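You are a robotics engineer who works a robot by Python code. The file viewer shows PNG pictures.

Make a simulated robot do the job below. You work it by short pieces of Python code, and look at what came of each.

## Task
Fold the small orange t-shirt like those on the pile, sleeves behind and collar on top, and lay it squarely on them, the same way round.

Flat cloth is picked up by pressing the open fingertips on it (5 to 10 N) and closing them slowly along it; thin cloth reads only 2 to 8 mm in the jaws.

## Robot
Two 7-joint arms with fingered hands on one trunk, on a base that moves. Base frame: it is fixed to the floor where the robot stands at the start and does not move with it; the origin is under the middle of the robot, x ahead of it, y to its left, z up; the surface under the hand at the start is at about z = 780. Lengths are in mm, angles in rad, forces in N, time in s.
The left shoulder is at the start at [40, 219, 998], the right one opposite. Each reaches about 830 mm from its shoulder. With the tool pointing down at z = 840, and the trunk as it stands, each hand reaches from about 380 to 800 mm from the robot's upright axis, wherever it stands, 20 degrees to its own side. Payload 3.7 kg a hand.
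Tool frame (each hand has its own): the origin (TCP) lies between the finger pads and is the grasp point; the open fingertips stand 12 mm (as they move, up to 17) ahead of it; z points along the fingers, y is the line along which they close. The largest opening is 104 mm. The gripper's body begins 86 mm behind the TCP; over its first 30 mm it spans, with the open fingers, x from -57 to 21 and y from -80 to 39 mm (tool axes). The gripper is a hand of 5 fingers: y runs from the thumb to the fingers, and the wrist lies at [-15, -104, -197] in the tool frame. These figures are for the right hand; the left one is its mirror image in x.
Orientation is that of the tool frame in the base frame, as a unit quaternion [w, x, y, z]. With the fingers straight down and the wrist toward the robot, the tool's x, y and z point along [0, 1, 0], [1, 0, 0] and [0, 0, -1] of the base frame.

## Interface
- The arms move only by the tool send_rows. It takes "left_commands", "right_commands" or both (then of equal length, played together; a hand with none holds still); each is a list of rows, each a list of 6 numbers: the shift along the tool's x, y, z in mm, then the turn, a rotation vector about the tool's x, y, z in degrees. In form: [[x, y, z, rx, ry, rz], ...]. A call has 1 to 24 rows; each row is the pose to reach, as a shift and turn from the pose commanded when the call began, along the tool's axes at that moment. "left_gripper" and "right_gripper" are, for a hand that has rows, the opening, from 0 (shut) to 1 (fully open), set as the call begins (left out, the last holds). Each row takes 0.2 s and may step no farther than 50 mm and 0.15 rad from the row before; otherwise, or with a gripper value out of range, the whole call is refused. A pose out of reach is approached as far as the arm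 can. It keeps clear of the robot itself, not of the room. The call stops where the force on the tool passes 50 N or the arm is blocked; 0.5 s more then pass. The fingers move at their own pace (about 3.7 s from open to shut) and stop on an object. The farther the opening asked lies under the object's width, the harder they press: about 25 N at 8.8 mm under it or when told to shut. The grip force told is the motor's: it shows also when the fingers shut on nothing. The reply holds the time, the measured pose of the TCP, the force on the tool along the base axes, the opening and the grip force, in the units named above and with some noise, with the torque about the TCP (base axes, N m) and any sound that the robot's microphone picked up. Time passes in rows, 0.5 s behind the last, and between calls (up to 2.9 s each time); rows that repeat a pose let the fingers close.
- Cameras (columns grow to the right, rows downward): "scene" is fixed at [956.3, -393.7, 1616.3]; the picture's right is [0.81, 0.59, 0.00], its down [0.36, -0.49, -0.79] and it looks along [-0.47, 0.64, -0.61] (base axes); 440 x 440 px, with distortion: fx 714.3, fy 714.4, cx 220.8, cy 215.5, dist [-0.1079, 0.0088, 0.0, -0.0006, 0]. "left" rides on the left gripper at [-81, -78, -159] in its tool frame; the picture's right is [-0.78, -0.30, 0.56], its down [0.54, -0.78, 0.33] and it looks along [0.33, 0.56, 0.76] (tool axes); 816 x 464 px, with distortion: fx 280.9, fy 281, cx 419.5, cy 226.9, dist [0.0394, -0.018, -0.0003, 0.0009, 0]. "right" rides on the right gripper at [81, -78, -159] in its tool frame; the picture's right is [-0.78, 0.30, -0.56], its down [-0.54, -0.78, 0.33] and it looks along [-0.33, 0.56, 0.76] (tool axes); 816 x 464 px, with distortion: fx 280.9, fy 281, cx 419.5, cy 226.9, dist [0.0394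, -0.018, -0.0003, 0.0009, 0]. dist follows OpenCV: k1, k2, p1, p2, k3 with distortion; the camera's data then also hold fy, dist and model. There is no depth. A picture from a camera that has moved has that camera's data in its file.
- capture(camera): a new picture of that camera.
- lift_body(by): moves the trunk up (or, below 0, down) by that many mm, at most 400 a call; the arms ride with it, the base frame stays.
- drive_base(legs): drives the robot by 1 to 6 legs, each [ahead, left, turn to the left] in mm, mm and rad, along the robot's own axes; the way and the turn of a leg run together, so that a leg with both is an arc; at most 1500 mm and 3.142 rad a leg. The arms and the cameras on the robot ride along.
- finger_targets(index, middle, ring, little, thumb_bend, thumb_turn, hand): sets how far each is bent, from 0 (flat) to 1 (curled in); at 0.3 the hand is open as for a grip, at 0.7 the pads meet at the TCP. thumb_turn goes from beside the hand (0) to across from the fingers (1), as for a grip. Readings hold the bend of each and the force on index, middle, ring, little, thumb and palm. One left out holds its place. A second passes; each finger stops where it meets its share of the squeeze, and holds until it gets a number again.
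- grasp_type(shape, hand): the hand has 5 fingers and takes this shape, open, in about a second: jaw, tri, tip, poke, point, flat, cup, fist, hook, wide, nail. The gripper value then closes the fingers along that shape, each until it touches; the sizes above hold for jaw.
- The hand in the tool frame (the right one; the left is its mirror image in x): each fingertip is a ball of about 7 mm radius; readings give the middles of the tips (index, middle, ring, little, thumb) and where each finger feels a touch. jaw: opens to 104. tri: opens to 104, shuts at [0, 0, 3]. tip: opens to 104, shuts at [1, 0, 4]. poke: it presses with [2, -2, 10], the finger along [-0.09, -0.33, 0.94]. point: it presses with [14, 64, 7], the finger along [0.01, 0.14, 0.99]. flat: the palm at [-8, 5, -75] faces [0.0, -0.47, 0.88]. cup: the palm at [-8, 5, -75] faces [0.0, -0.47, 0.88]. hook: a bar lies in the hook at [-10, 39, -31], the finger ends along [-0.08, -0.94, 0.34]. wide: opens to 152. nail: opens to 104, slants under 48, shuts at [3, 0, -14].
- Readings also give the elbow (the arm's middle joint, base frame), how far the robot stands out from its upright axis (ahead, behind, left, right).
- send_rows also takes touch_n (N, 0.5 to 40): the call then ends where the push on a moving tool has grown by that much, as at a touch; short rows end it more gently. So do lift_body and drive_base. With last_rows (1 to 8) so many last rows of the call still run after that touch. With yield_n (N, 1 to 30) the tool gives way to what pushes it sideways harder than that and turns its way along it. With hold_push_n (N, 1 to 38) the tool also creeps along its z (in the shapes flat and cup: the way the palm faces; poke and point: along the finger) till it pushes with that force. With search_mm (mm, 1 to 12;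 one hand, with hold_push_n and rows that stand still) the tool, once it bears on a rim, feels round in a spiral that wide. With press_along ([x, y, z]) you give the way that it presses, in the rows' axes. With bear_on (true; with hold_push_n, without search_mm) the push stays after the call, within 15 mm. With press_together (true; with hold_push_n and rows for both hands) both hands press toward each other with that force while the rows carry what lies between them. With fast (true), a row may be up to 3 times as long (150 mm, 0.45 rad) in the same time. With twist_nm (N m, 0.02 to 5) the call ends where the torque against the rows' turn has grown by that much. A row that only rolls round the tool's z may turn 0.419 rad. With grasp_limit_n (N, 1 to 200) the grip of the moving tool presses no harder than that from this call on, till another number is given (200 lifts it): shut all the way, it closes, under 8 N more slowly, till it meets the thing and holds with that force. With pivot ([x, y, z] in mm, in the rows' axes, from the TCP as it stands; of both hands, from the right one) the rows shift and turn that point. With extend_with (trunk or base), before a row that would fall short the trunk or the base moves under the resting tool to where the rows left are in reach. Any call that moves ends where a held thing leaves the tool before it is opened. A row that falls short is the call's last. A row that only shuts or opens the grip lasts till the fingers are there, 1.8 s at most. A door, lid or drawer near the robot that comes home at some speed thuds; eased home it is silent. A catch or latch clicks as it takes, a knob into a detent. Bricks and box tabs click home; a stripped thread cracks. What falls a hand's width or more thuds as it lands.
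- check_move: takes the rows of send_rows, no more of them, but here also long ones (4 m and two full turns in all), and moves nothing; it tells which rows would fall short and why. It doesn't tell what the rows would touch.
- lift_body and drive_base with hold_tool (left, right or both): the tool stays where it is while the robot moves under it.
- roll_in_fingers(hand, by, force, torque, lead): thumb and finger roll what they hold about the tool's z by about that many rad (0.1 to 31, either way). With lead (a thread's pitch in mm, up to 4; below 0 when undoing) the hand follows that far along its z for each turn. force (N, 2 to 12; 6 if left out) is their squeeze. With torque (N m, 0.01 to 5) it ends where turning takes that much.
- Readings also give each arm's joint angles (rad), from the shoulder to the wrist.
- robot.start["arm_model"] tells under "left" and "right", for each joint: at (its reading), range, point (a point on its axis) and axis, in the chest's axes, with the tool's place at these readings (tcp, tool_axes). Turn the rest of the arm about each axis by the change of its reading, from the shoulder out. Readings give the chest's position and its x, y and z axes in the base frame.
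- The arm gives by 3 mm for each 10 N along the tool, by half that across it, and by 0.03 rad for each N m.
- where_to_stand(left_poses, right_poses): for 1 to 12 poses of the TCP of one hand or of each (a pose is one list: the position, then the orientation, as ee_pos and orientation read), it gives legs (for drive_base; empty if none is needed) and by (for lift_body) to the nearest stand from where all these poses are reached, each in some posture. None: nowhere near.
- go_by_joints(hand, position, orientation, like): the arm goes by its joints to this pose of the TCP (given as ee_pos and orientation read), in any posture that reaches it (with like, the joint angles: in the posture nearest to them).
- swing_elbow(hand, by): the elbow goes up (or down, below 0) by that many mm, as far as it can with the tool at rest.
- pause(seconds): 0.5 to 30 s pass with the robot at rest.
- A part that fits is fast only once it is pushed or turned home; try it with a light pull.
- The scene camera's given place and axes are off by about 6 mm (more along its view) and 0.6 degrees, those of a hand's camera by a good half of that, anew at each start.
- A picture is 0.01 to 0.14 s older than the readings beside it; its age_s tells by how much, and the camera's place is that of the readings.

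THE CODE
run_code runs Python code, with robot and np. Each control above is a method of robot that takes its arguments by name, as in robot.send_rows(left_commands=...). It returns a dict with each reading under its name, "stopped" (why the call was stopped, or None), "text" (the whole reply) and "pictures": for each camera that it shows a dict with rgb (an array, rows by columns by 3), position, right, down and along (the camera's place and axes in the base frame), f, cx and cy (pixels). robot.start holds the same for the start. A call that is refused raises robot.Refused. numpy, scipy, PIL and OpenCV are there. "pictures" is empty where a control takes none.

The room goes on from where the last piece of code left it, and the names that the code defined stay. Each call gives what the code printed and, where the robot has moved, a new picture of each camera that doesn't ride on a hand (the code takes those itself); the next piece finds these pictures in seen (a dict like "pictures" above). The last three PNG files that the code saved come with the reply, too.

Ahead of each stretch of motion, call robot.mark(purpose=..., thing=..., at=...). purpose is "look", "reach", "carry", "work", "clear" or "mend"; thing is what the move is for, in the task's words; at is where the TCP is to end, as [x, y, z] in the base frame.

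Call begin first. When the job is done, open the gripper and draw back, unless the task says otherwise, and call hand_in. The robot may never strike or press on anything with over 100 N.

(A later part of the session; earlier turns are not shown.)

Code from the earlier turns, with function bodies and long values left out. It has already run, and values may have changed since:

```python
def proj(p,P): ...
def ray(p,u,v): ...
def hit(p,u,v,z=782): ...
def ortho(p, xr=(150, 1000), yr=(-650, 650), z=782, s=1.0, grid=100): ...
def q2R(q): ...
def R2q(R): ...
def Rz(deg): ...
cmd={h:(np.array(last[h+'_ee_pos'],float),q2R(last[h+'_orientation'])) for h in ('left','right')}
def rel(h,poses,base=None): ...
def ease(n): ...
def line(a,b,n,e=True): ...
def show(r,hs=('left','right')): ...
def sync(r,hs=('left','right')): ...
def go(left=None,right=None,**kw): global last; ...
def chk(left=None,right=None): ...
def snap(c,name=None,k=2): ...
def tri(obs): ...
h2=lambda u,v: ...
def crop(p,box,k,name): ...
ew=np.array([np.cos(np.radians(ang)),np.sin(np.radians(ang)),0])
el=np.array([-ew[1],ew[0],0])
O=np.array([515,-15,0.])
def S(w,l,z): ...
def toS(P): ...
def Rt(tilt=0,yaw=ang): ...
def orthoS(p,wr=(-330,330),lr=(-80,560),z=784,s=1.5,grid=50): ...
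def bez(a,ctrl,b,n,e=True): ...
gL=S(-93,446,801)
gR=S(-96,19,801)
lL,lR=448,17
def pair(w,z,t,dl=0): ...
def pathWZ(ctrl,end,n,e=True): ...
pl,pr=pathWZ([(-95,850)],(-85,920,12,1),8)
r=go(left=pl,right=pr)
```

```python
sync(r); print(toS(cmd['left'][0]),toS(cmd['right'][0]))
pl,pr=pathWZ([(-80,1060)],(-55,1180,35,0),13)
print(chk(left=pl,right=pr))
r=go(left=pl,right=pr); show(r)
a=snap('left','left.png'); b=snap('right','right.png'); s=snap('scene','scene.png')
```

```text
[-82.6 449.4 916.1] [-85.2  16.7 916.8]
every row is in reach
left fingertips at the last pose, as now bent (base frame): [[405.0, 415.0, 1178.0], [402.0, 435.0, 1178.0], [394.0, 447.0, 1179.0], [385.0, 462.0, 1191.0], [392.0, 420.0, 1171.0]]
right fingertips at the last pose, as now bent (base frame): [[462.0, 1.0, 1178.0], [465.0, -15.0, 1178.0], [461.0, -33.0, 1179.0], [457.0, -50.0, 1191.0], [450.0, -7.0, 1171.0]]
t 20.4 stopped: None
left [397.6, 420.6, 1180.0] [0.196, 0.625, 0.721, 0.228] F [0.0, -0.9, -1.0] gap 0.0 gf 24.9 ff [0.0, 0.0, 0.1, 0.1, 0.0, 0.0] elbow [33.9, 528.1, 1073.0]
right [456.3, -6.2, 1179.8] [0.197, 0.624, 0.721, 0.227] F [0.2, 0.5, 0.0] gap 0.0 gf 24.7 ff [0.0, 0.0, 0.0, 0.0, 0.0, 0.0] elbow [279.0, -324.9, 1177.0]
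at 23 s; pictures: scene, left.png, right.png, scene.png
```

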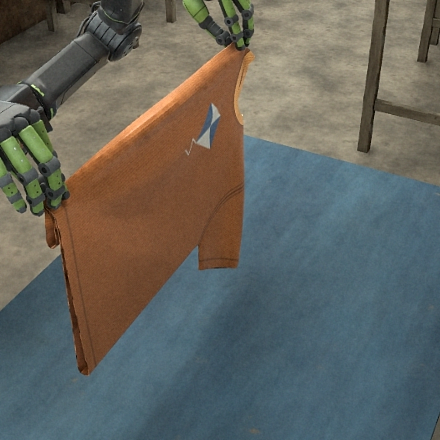

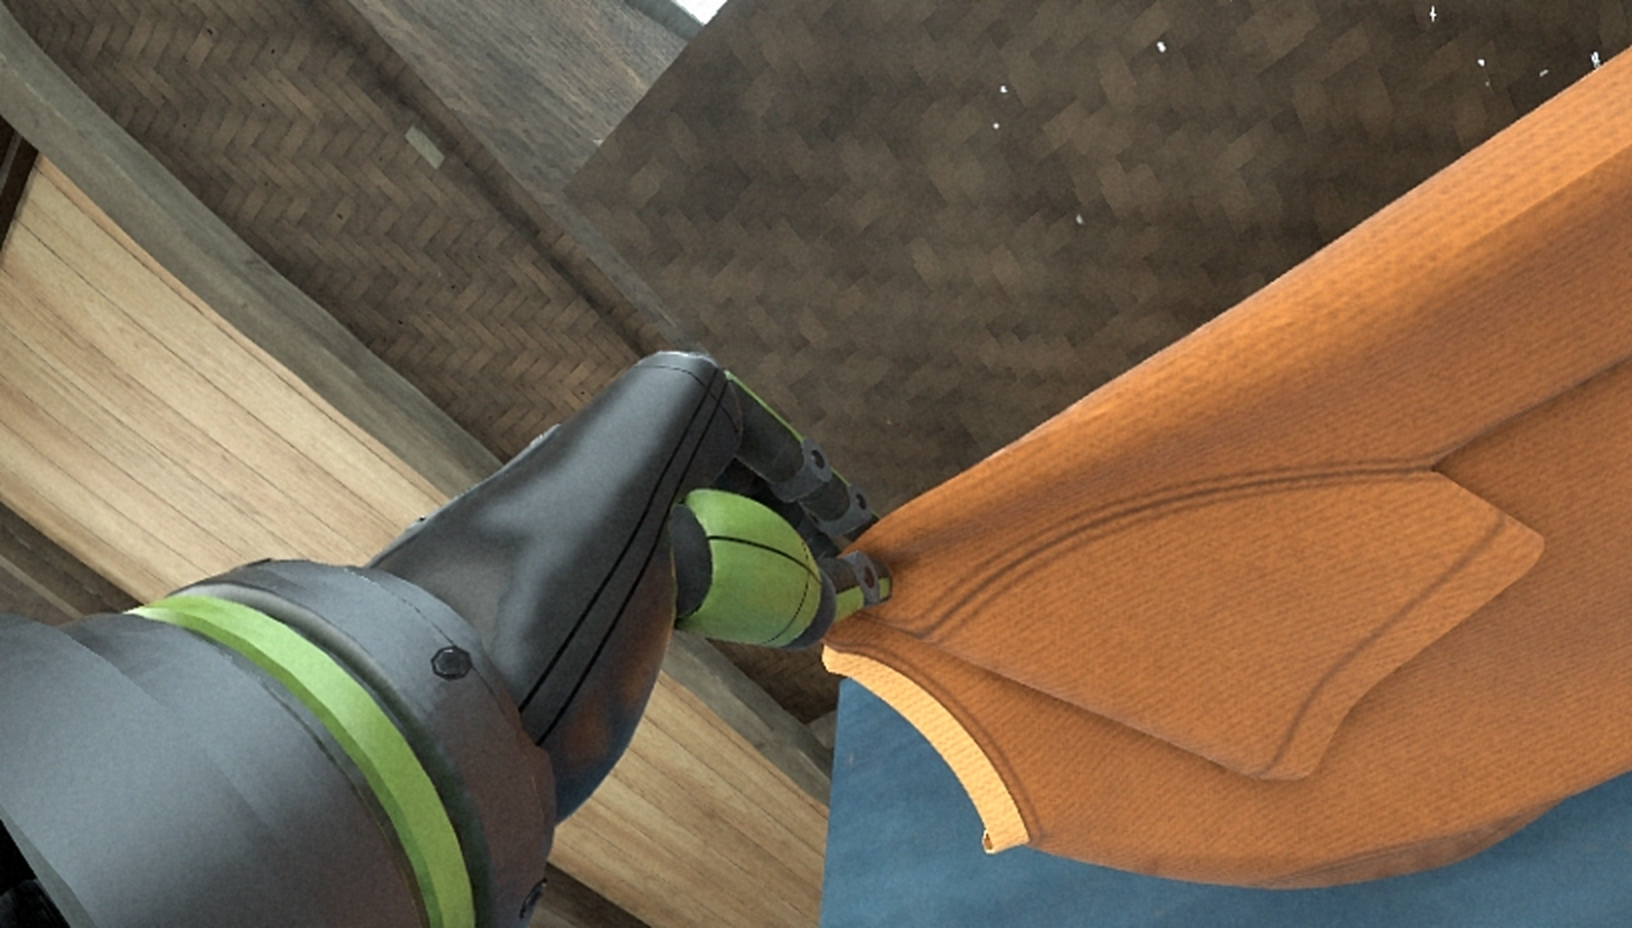

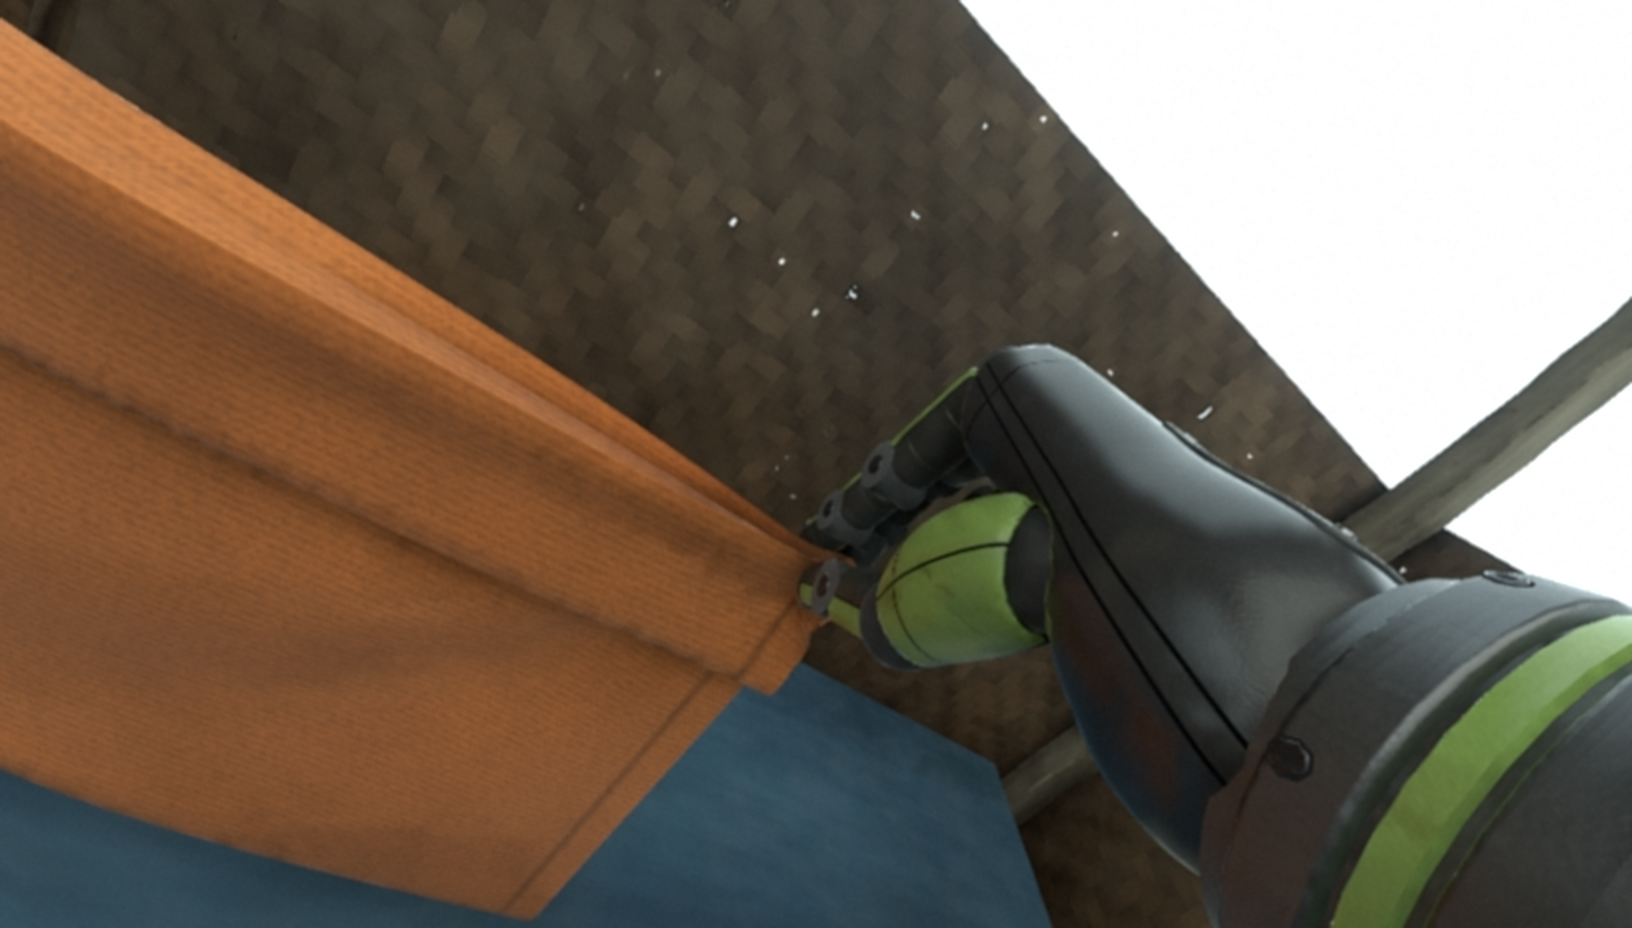

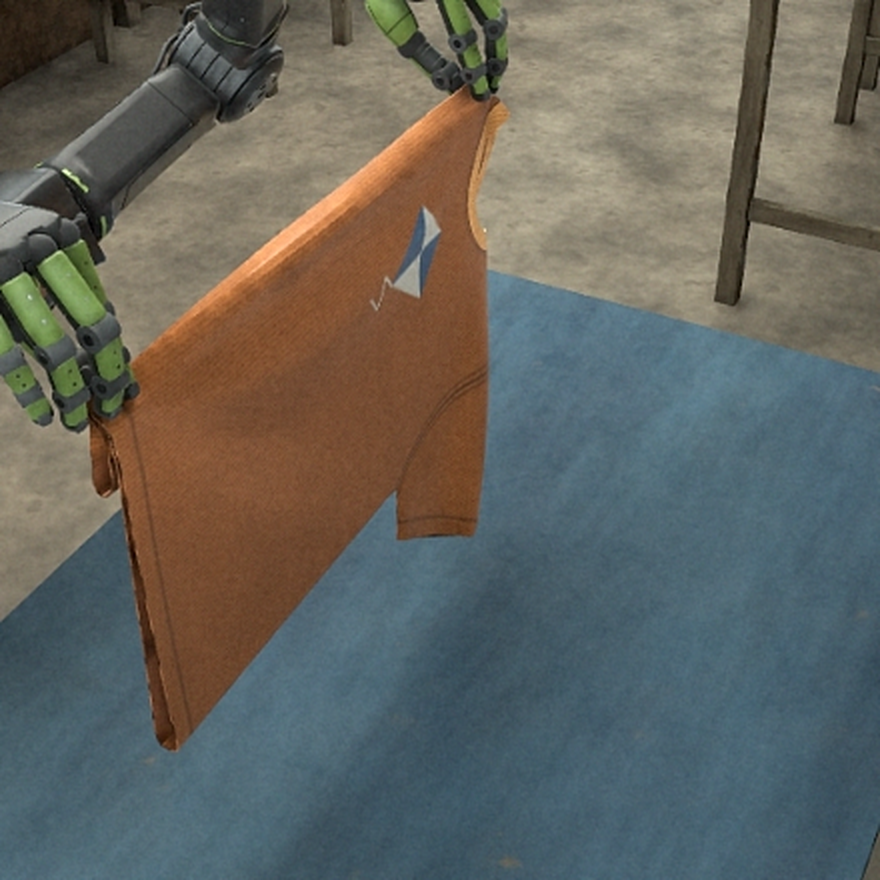

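```python
def hitW(p,u,v,w):
    d=ray(p,u,v); t=(w-(p['position']-O)@ew)/(d@ew); return toS(p['position']+t*d)
def hitL(p,u,v,l):
    d=ray(p,u,v); t=(l-(p['position']-O)@el)/(d@el); return toS(p['position']+t*d)
X,e=tri([(s,*h2(176,748)),(b,*h2(533,918))]); print('far hem corner',toS(X),e)
X,e=tri([(s,*h2(106,496)),(b,*h2(775,693))]); print('near hem corner',toS(X),e)
X,e=tri([(s,*h2(508,112)),(a,*h2(824,662))]); print('near collar tip',toS(X),e)
for w in (-70,-60,-50):
    print(w,'kite',hitW(s,*h2(421,252),w),'armpit',hitW(s,*h2(396,490),w),'sleeve tip',hitW(s,*h2(474,535),w),'sl low',hitW(s,*h2(398,540),w))
    print('   near armpit',hitW(a,*h2(1433,470),w),'near sleeve tip',hitW(a,*h2(1300,778),w),'far collar',hitW(a,*h2(1028,843),w))
```

```text
far hem corner [-43.8   1.3 911.6] [array([-3.9,  1.4]), array([-2.2, -5.1])]
near hem corner [ -56.4   -1.2 1117.6] [array([-2.5,  0.9]), array([-1.9, -3.3])]
near collar tip [ -47.7  490.  1143.7] [array([-0. ,  0.1]), array([-0.2, -0.1])]
-70 kite [ -70.   388.8 1065.2] armpit [-70.  341.9 864.7] sleeve tip [-70.  489.3 699.4] sl low [-70.  343.1 808.8]
   near armpit [ -70.   301.6 1125.2] near sleeve tip [ -70.   370.  1026.4] far collar [ -70.   467.4 1039.8]
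-60 kite [ -60.   370.5 1077.4] armpit [-60.  324.7 881.3] sleeve tip [-60.  468.8 719.7] sl low [-60.  325.9 826.6]
   near armpit [ -60.   296.9 1115.1] near sleeve tip [ -60.   370.3 1009.2] far collar [ -60.   474.6 1023.6]
-50 kite [ -50.   352.3 1089.5] armpit [-50.  307.5 897.9] sleeve tip [-50.  448.3 739.9] sl low [-50.  308.6 844.5]
   near armpit [ -50.   292.3 1105. ] near sleeve tip [-50.  370.5 992. ] far collar [ -50.   481.9 1007.3]
at 23 s; pictures: none, as the robot has not moved
```

```python
pl,pr=pathWZ([(-40,1135),(60,1075)],(160,966,35,0),17)
print(chk(left=pl,right=pr))
r=go(left=pl,right=pr); show(r)
a=snap('left','left.png'); b=snap('right','right.png'); s=snap('scene','scene.png')
```

```text
every row is in reach
left fingertips at the last pose, as now bent (base frame): [[619.0, 447.0, 965.0], [615.0, 467.0, 964.0], [607.0, 479.0, 965.0], [598.0, 493.0, 977.0], [605.0, 451.0, 957.0]]
right fingertips at the last pose, as now bent (base frame): [[676.0, 32.0, 964.0], [679.0, 16.0, 965.0], [674.0, -2.0, 965.0], [669.0, -18.0, 977.0], [663.0, 24.0, 957.0]]
t 30.8 stopped: None
left [610.4, 451.8, 966.9] [0.197, 0.626, 0.719, 0.227] F [0.2, -1.6, -0.7] gap 0.0 gf 25.0 ff [0.0, 0.0, 0.0, 0.0, 0.0, 0.0] elbow [127.2, 508.8, 1096.9]
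right [670.1, 25.0, 964.6] [0.197, 0.624, 0.721, 0.227] F [-0.1, 1.7, 0.2] gap 0.0 gf 25.3 ff [0.1, 0.1, 0.1, 0.1, 0.0, 0.1] elbow [347.1, -284.0, 1047.1]
at 32 s; pictures: scene, left.png, right.png, scene.png
```

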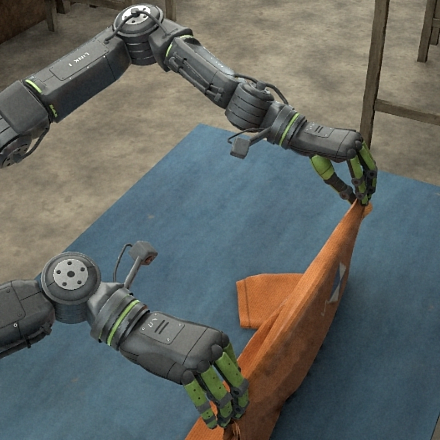

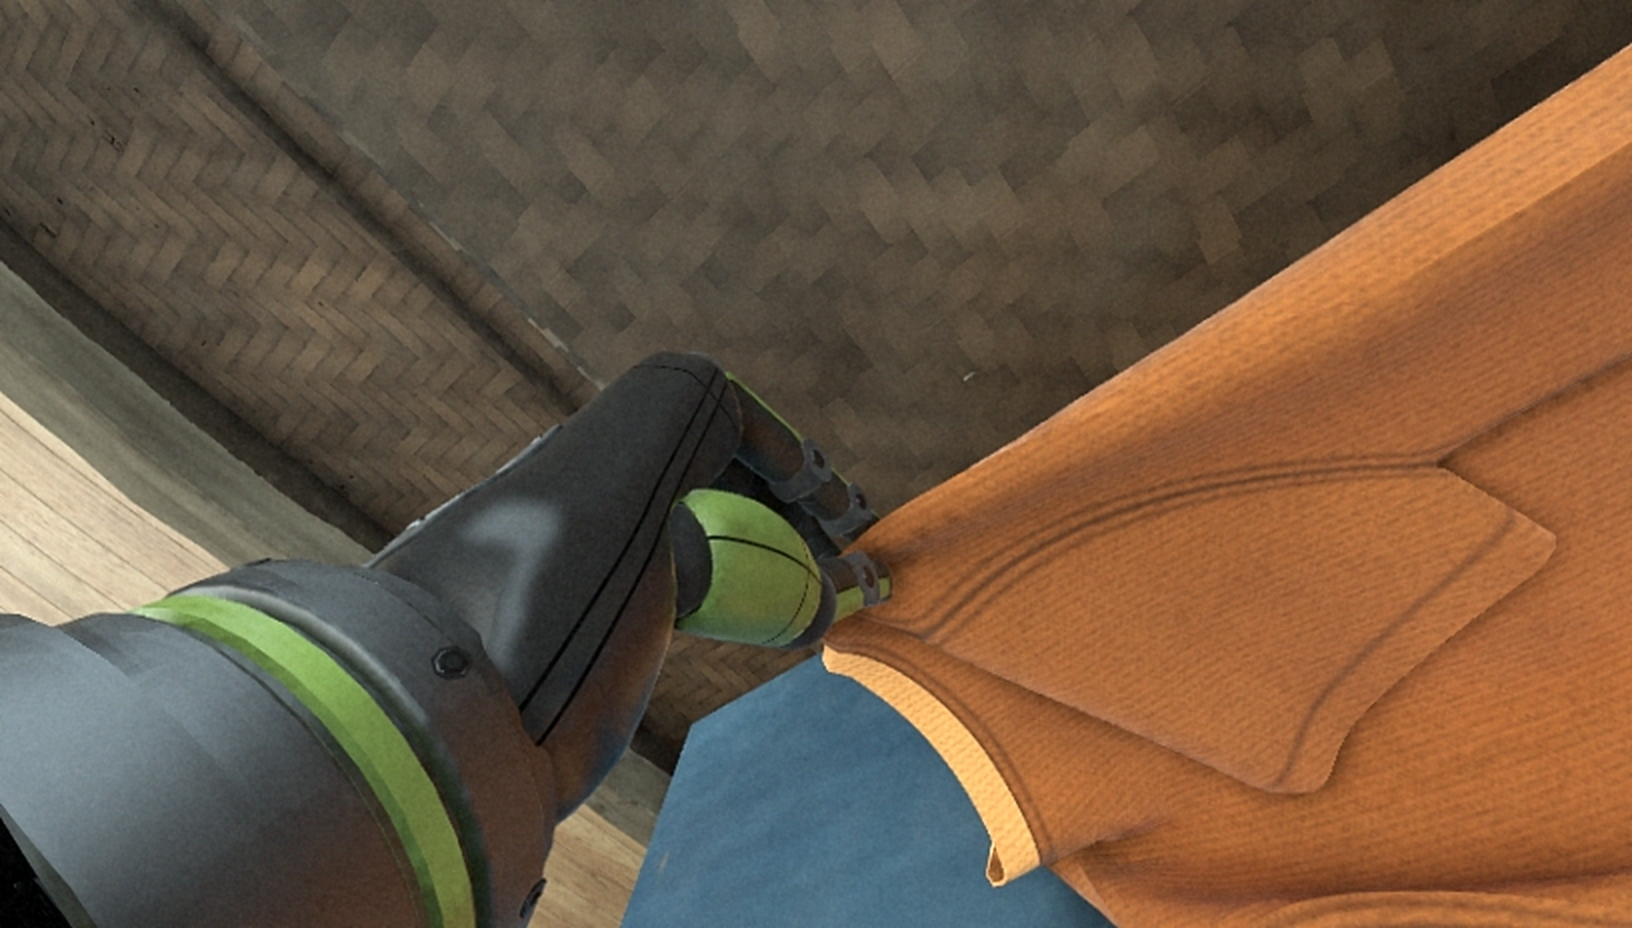

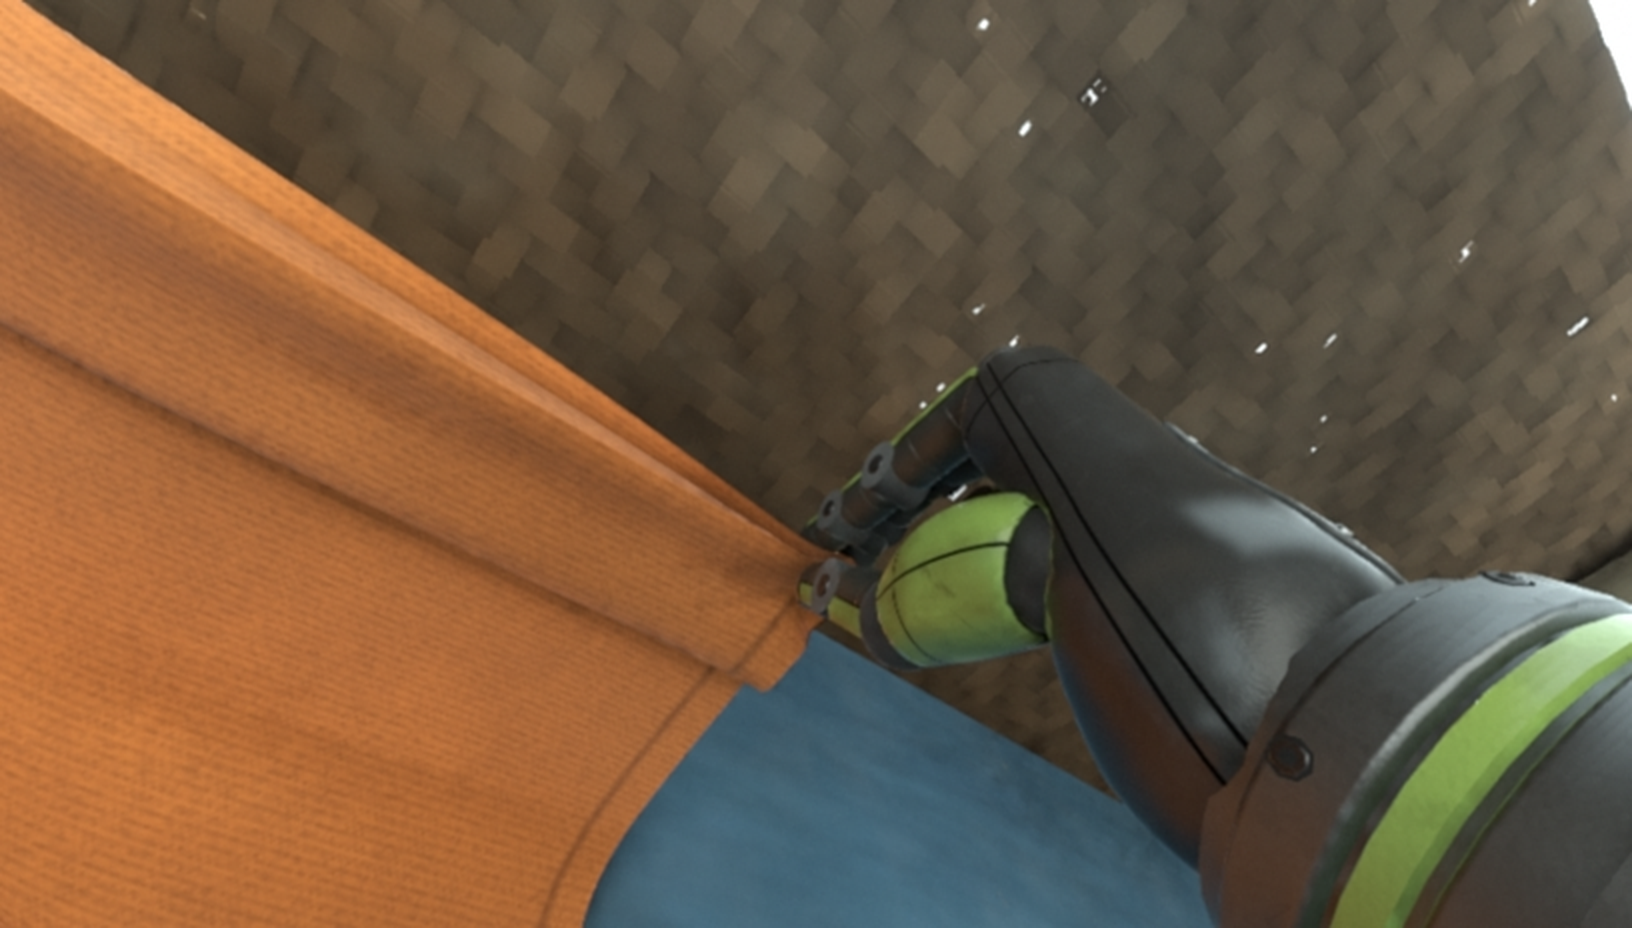

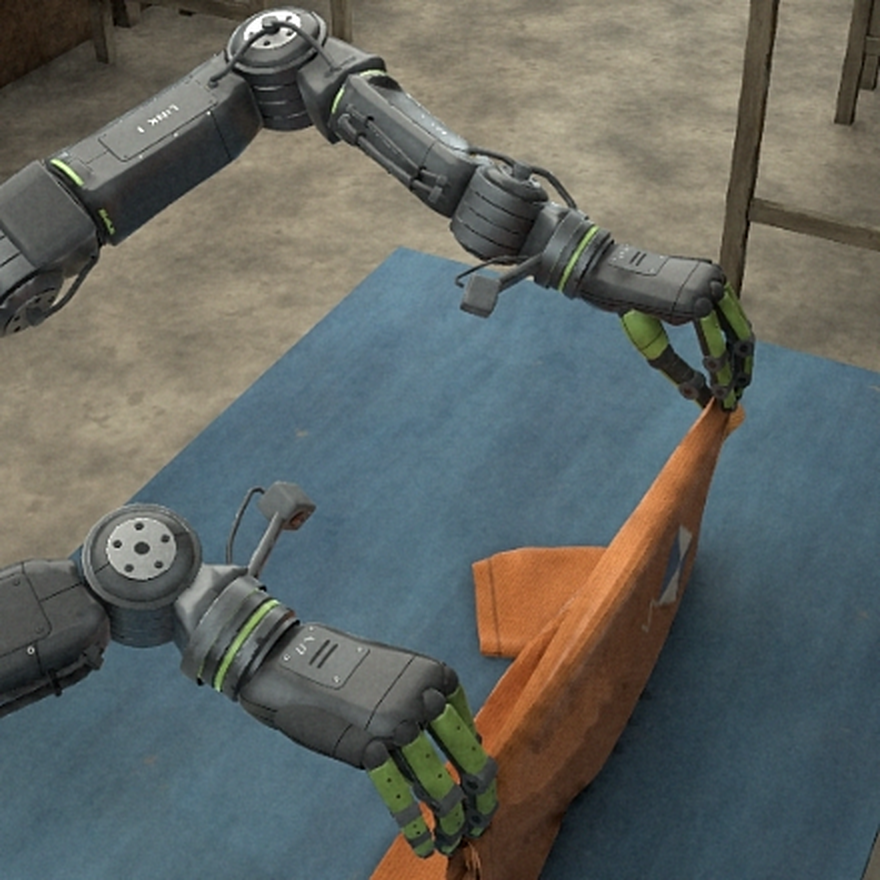

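```python
orthoS(s,wr=(-120,280),lr=(-20,520),s=2,grid=20).save('a.png')
print('sleeve tip',toS(hit(s,*h2(472,563),784)),'low',toS(hit(s,*h2(481,654),784)),'side edge',toS(hit(s,*h2(372,878),784)),toS(hit(s,*h2(505,672),784)))
crop(s,(170,250,400,440),5,'b.png')
```

```text
sleeve tip [-13.6 370.8 784. ] low [ 40.9 278.9 784. ] side edge [ 69.3  55.2 784. ] [ 66.4 270.3 784. ]
at 32 s; pictures: a.png, b.png
```

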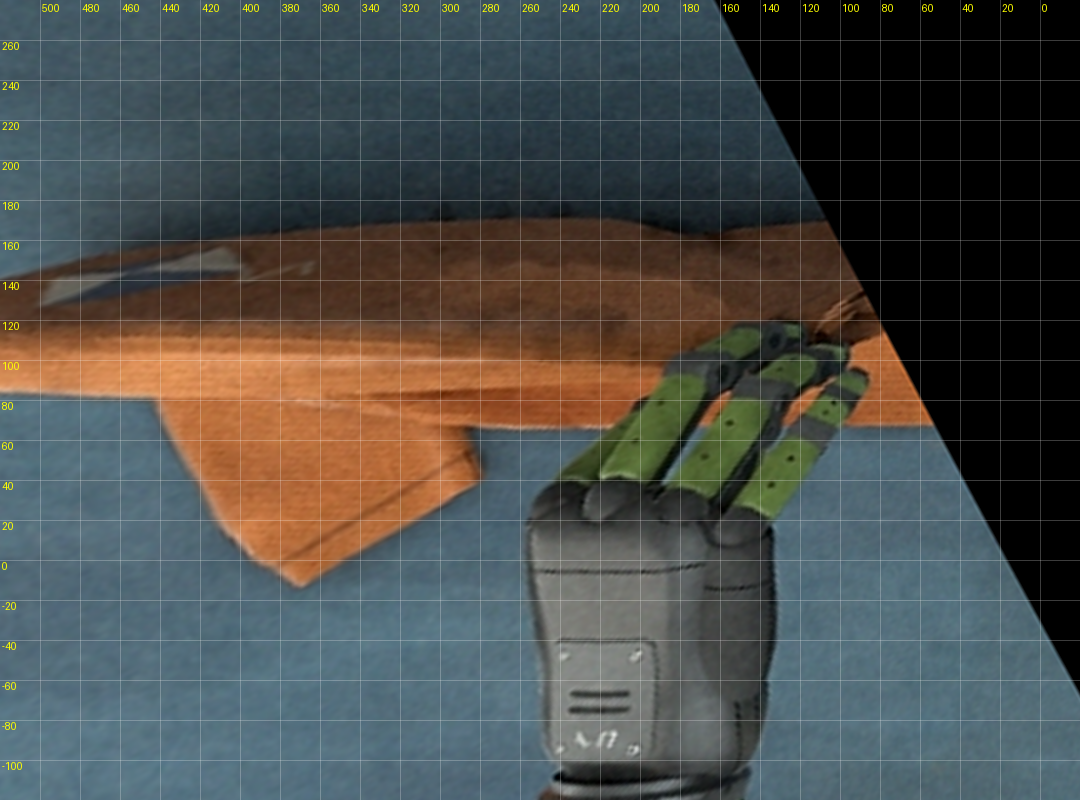

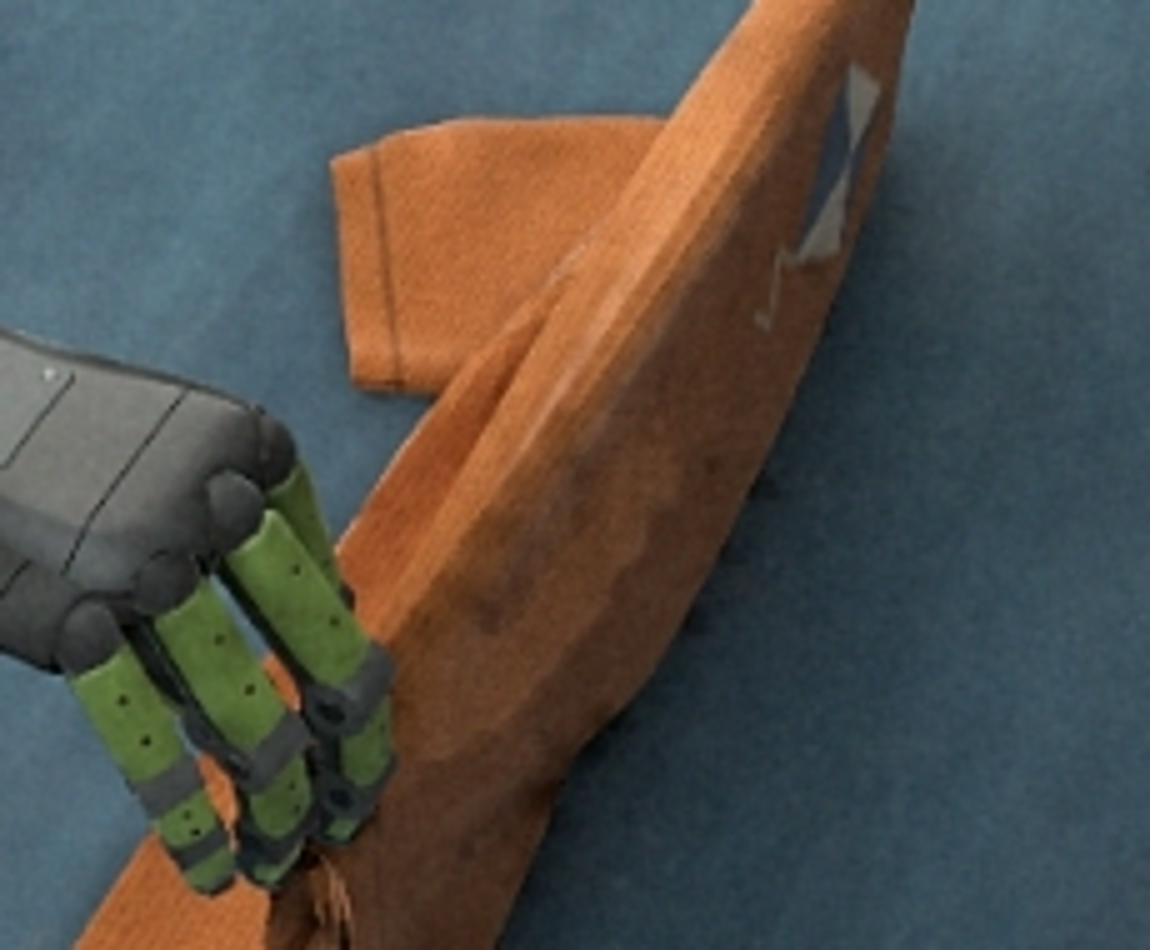

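```python
pl,pr=pathWZ([(95,905)],(25,848,35,0),11)
r=go(left=pl,right=pr); show(r)
a=snap('left','left.png'); b=snap('right','right.png'); s=snap('scene','scene.png')
```

```text
t 35.5 stopped: None
left [476.9, 432.5, 848.3] [0.196, 0.622, 0.723, 0.228] F [0.3, -1.0, -0.3] gap 0.0 gf 25.4 ff [0.0, 0.0, 0.0, 0.0, 0.0, 0.0] elbow [7.1, 525.0, 918.0]
right [536.1, 5.4, 847.7] [0.196, 0.623, 0.723, 0.225] F [-0.4, 0.5, -0.3] gap 0.0 gf 24.3 ff [0.1, 0.0, 0.0, 0.0, 0.1, 0.0] elbow [339.1, -320.8, 1033.0]
at 38 s; pictures: scene, left.png, right.png, scene.png
```

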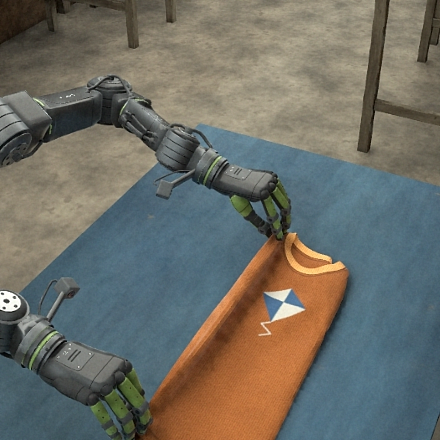

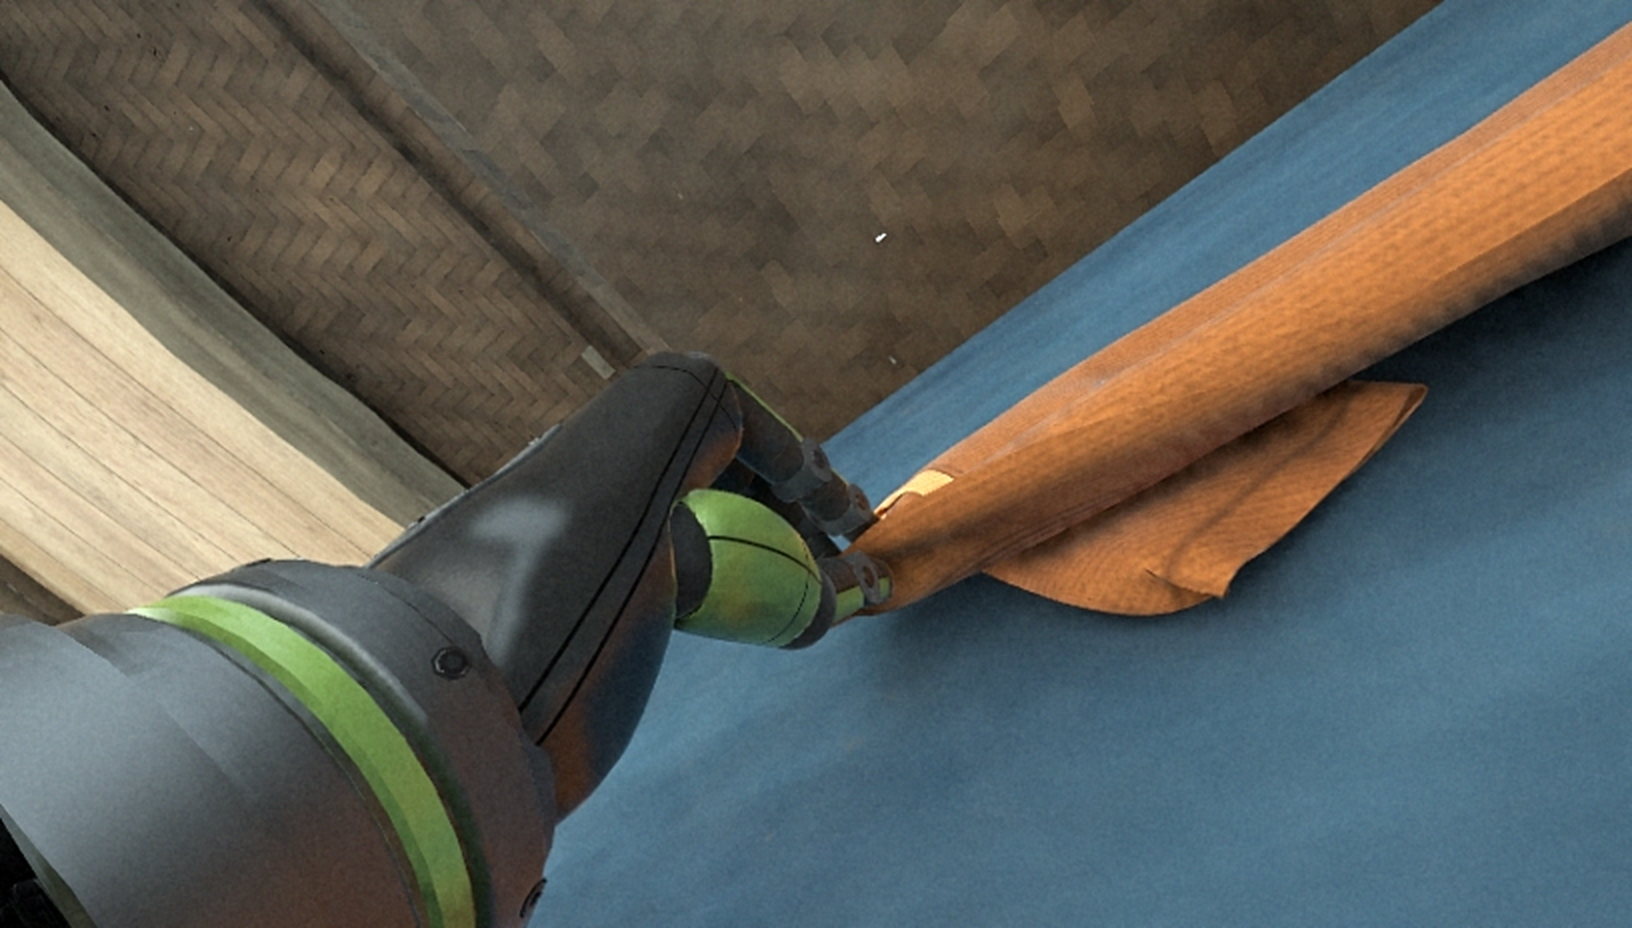

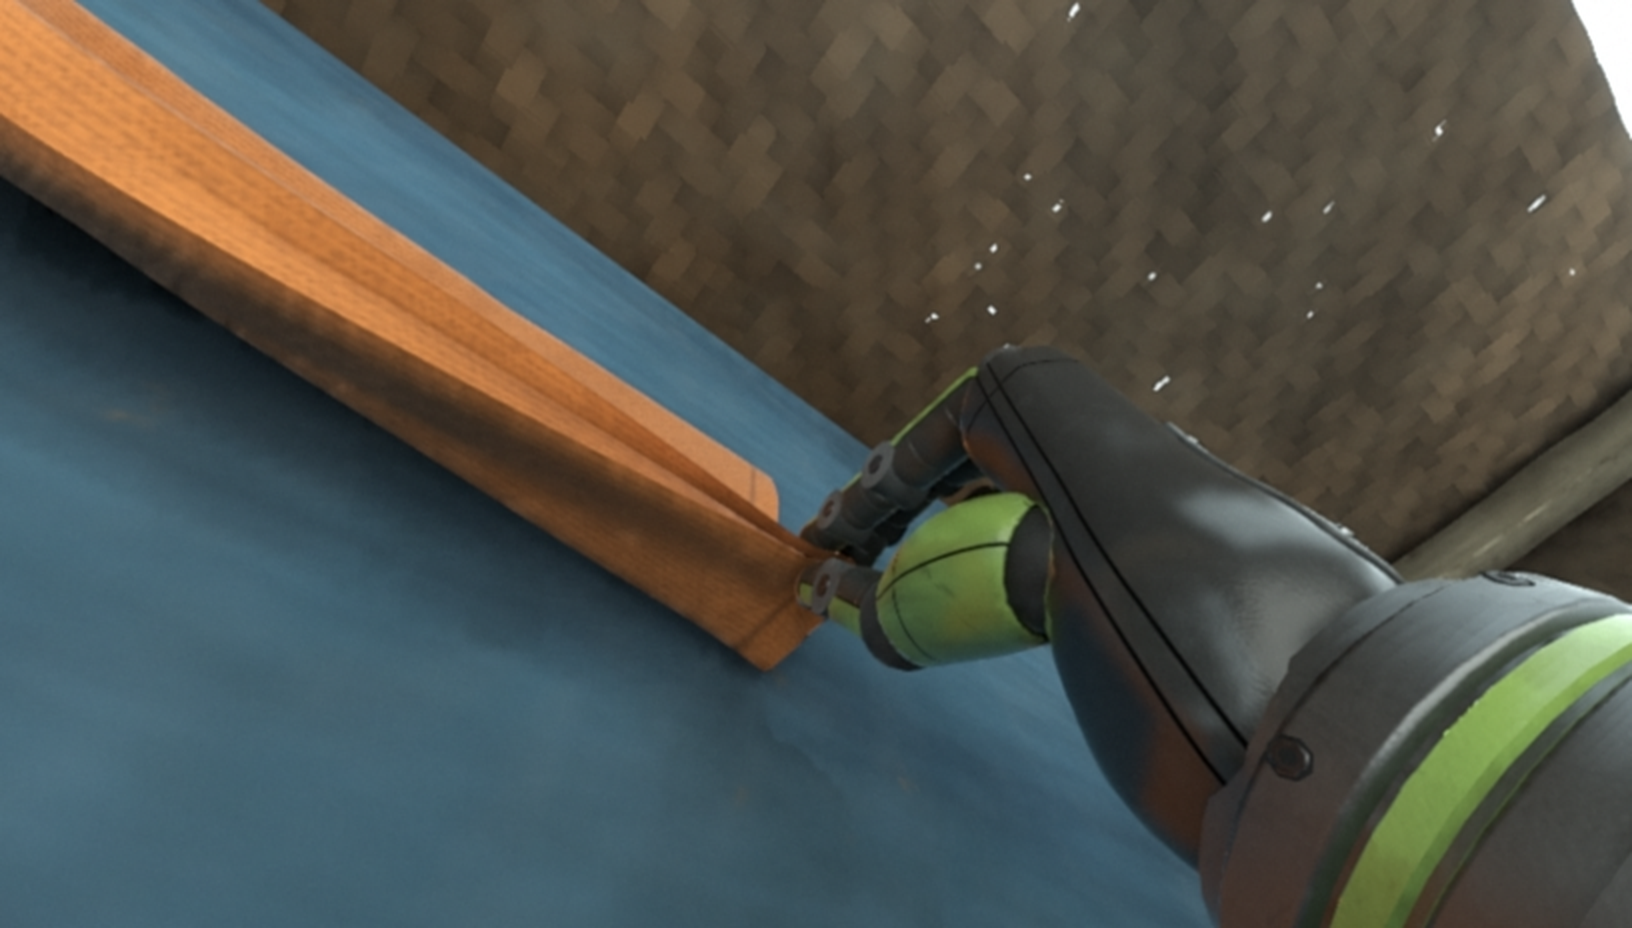

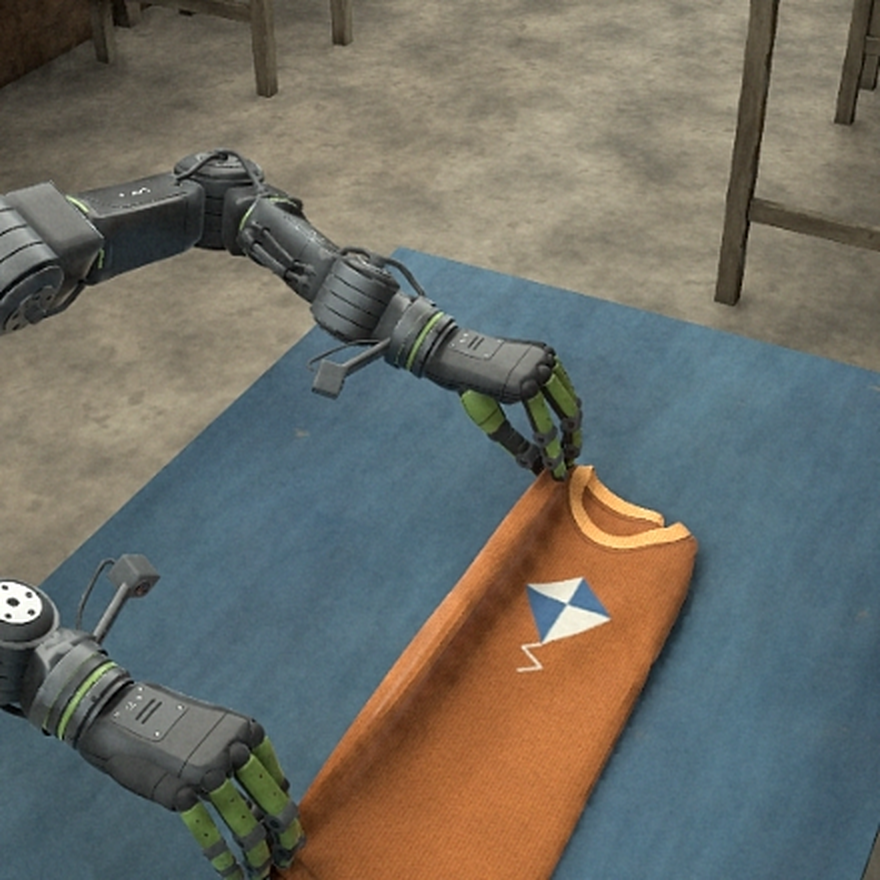

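```python
orthoS(s,wr=(-120,240),lr=(-20,540),s=2,grid=20,z=792).save('a.png')
print('hem corner of near panel',hitL(b,*h2(766,670),-1))
for uv in [(560,535),(300,370),(10,185)]: print(toS(hit(b,*h2(*uv),784)))
print('far hem',toS(hit(b,*h2(770,476),792)))
print('far sleeve',toS(hit(a,*h2(1226,597),784)),toS(hit(a,*h2(1426,388),784)),toS(hit(a,*h2(1160,614),784)))
```

```text
hem corner of near panel [ 34.4  -1.  782. ]
[ 46.5  93.3 784. ]
[ 59.8 188.2 784. ]
[ 68.  278.9 784. ]
far hem [170.2  10.7 792. ]
far sleeve [  9.9 357.7 784. ] [ 51.1 277.1 784. ] [ 13.8 375.5 784. ]
at 38 s; pictures: a.png
```

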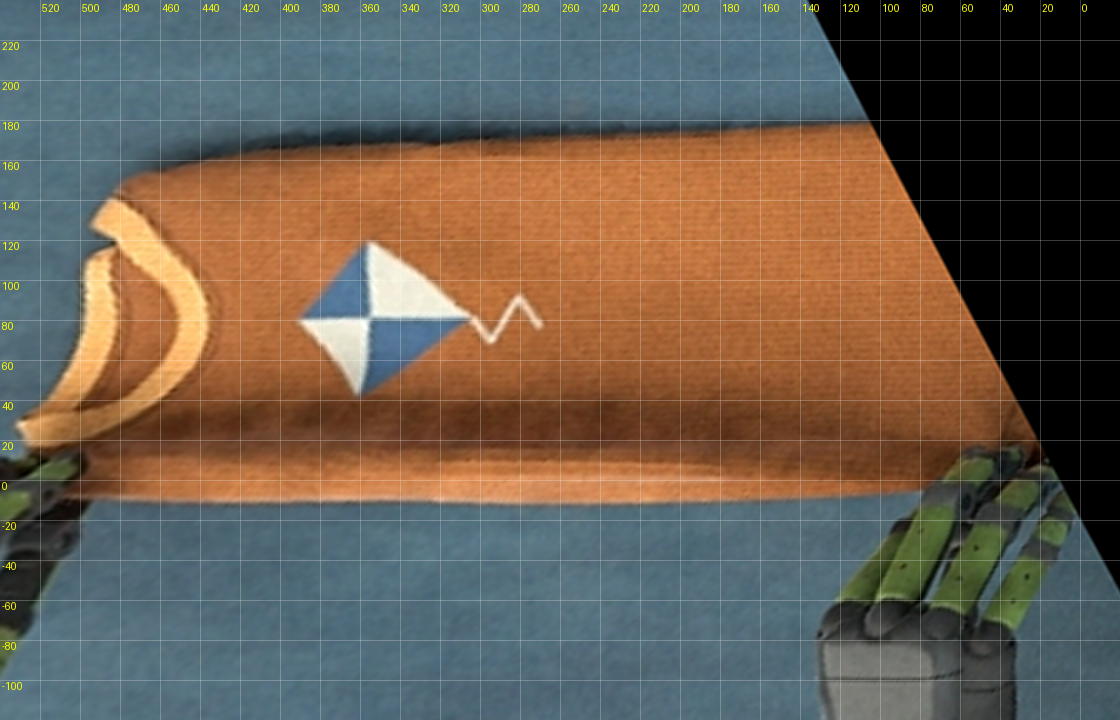

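```python
eL=(S(-24,lL,810),Rt(35)); eR=(S(-18,lR,808),Rt(35))
pl=bez(cmd['left'],[S(-3,lL,832)],eL,6); pr=bez(cmd['right'],[S(-1,lR,832)],eR,6)
r=go(left=pl,right=pr); show(r)
a=snap('left','left.png'); b=snap('right','right.png'); s=snap('scene')
orthoS(s,wr=(-120,240),lr=(-20,540),s=2,grid=20,z=792).save('a.png')
```

```text
t 42.9 stopped: None
left [426.8, 425.3, 809.8] [0.196, 0.625, 0.721, 0.228] F [0.4, -1.0, -0.2] gap 0.0 gf 25.0 ff [0.0, 0.0, 0.0, 0.1, 0.1, 0.0] elbow [-50.1, 496.9, 872.9]
right [494.7, -1.1, 808.4] [0.197, 0.622, 0.723, 0.226] F [0.1, 1.0, 0.0] gap 0.0 gf 25.0 ff [0.0, 0.1, 0.0, 0.0, 0.1, 0.0] elbow [340.2, -281.0, 1083.0]
at 43 s; pictures: scene, left.png, right.png, a.png
```

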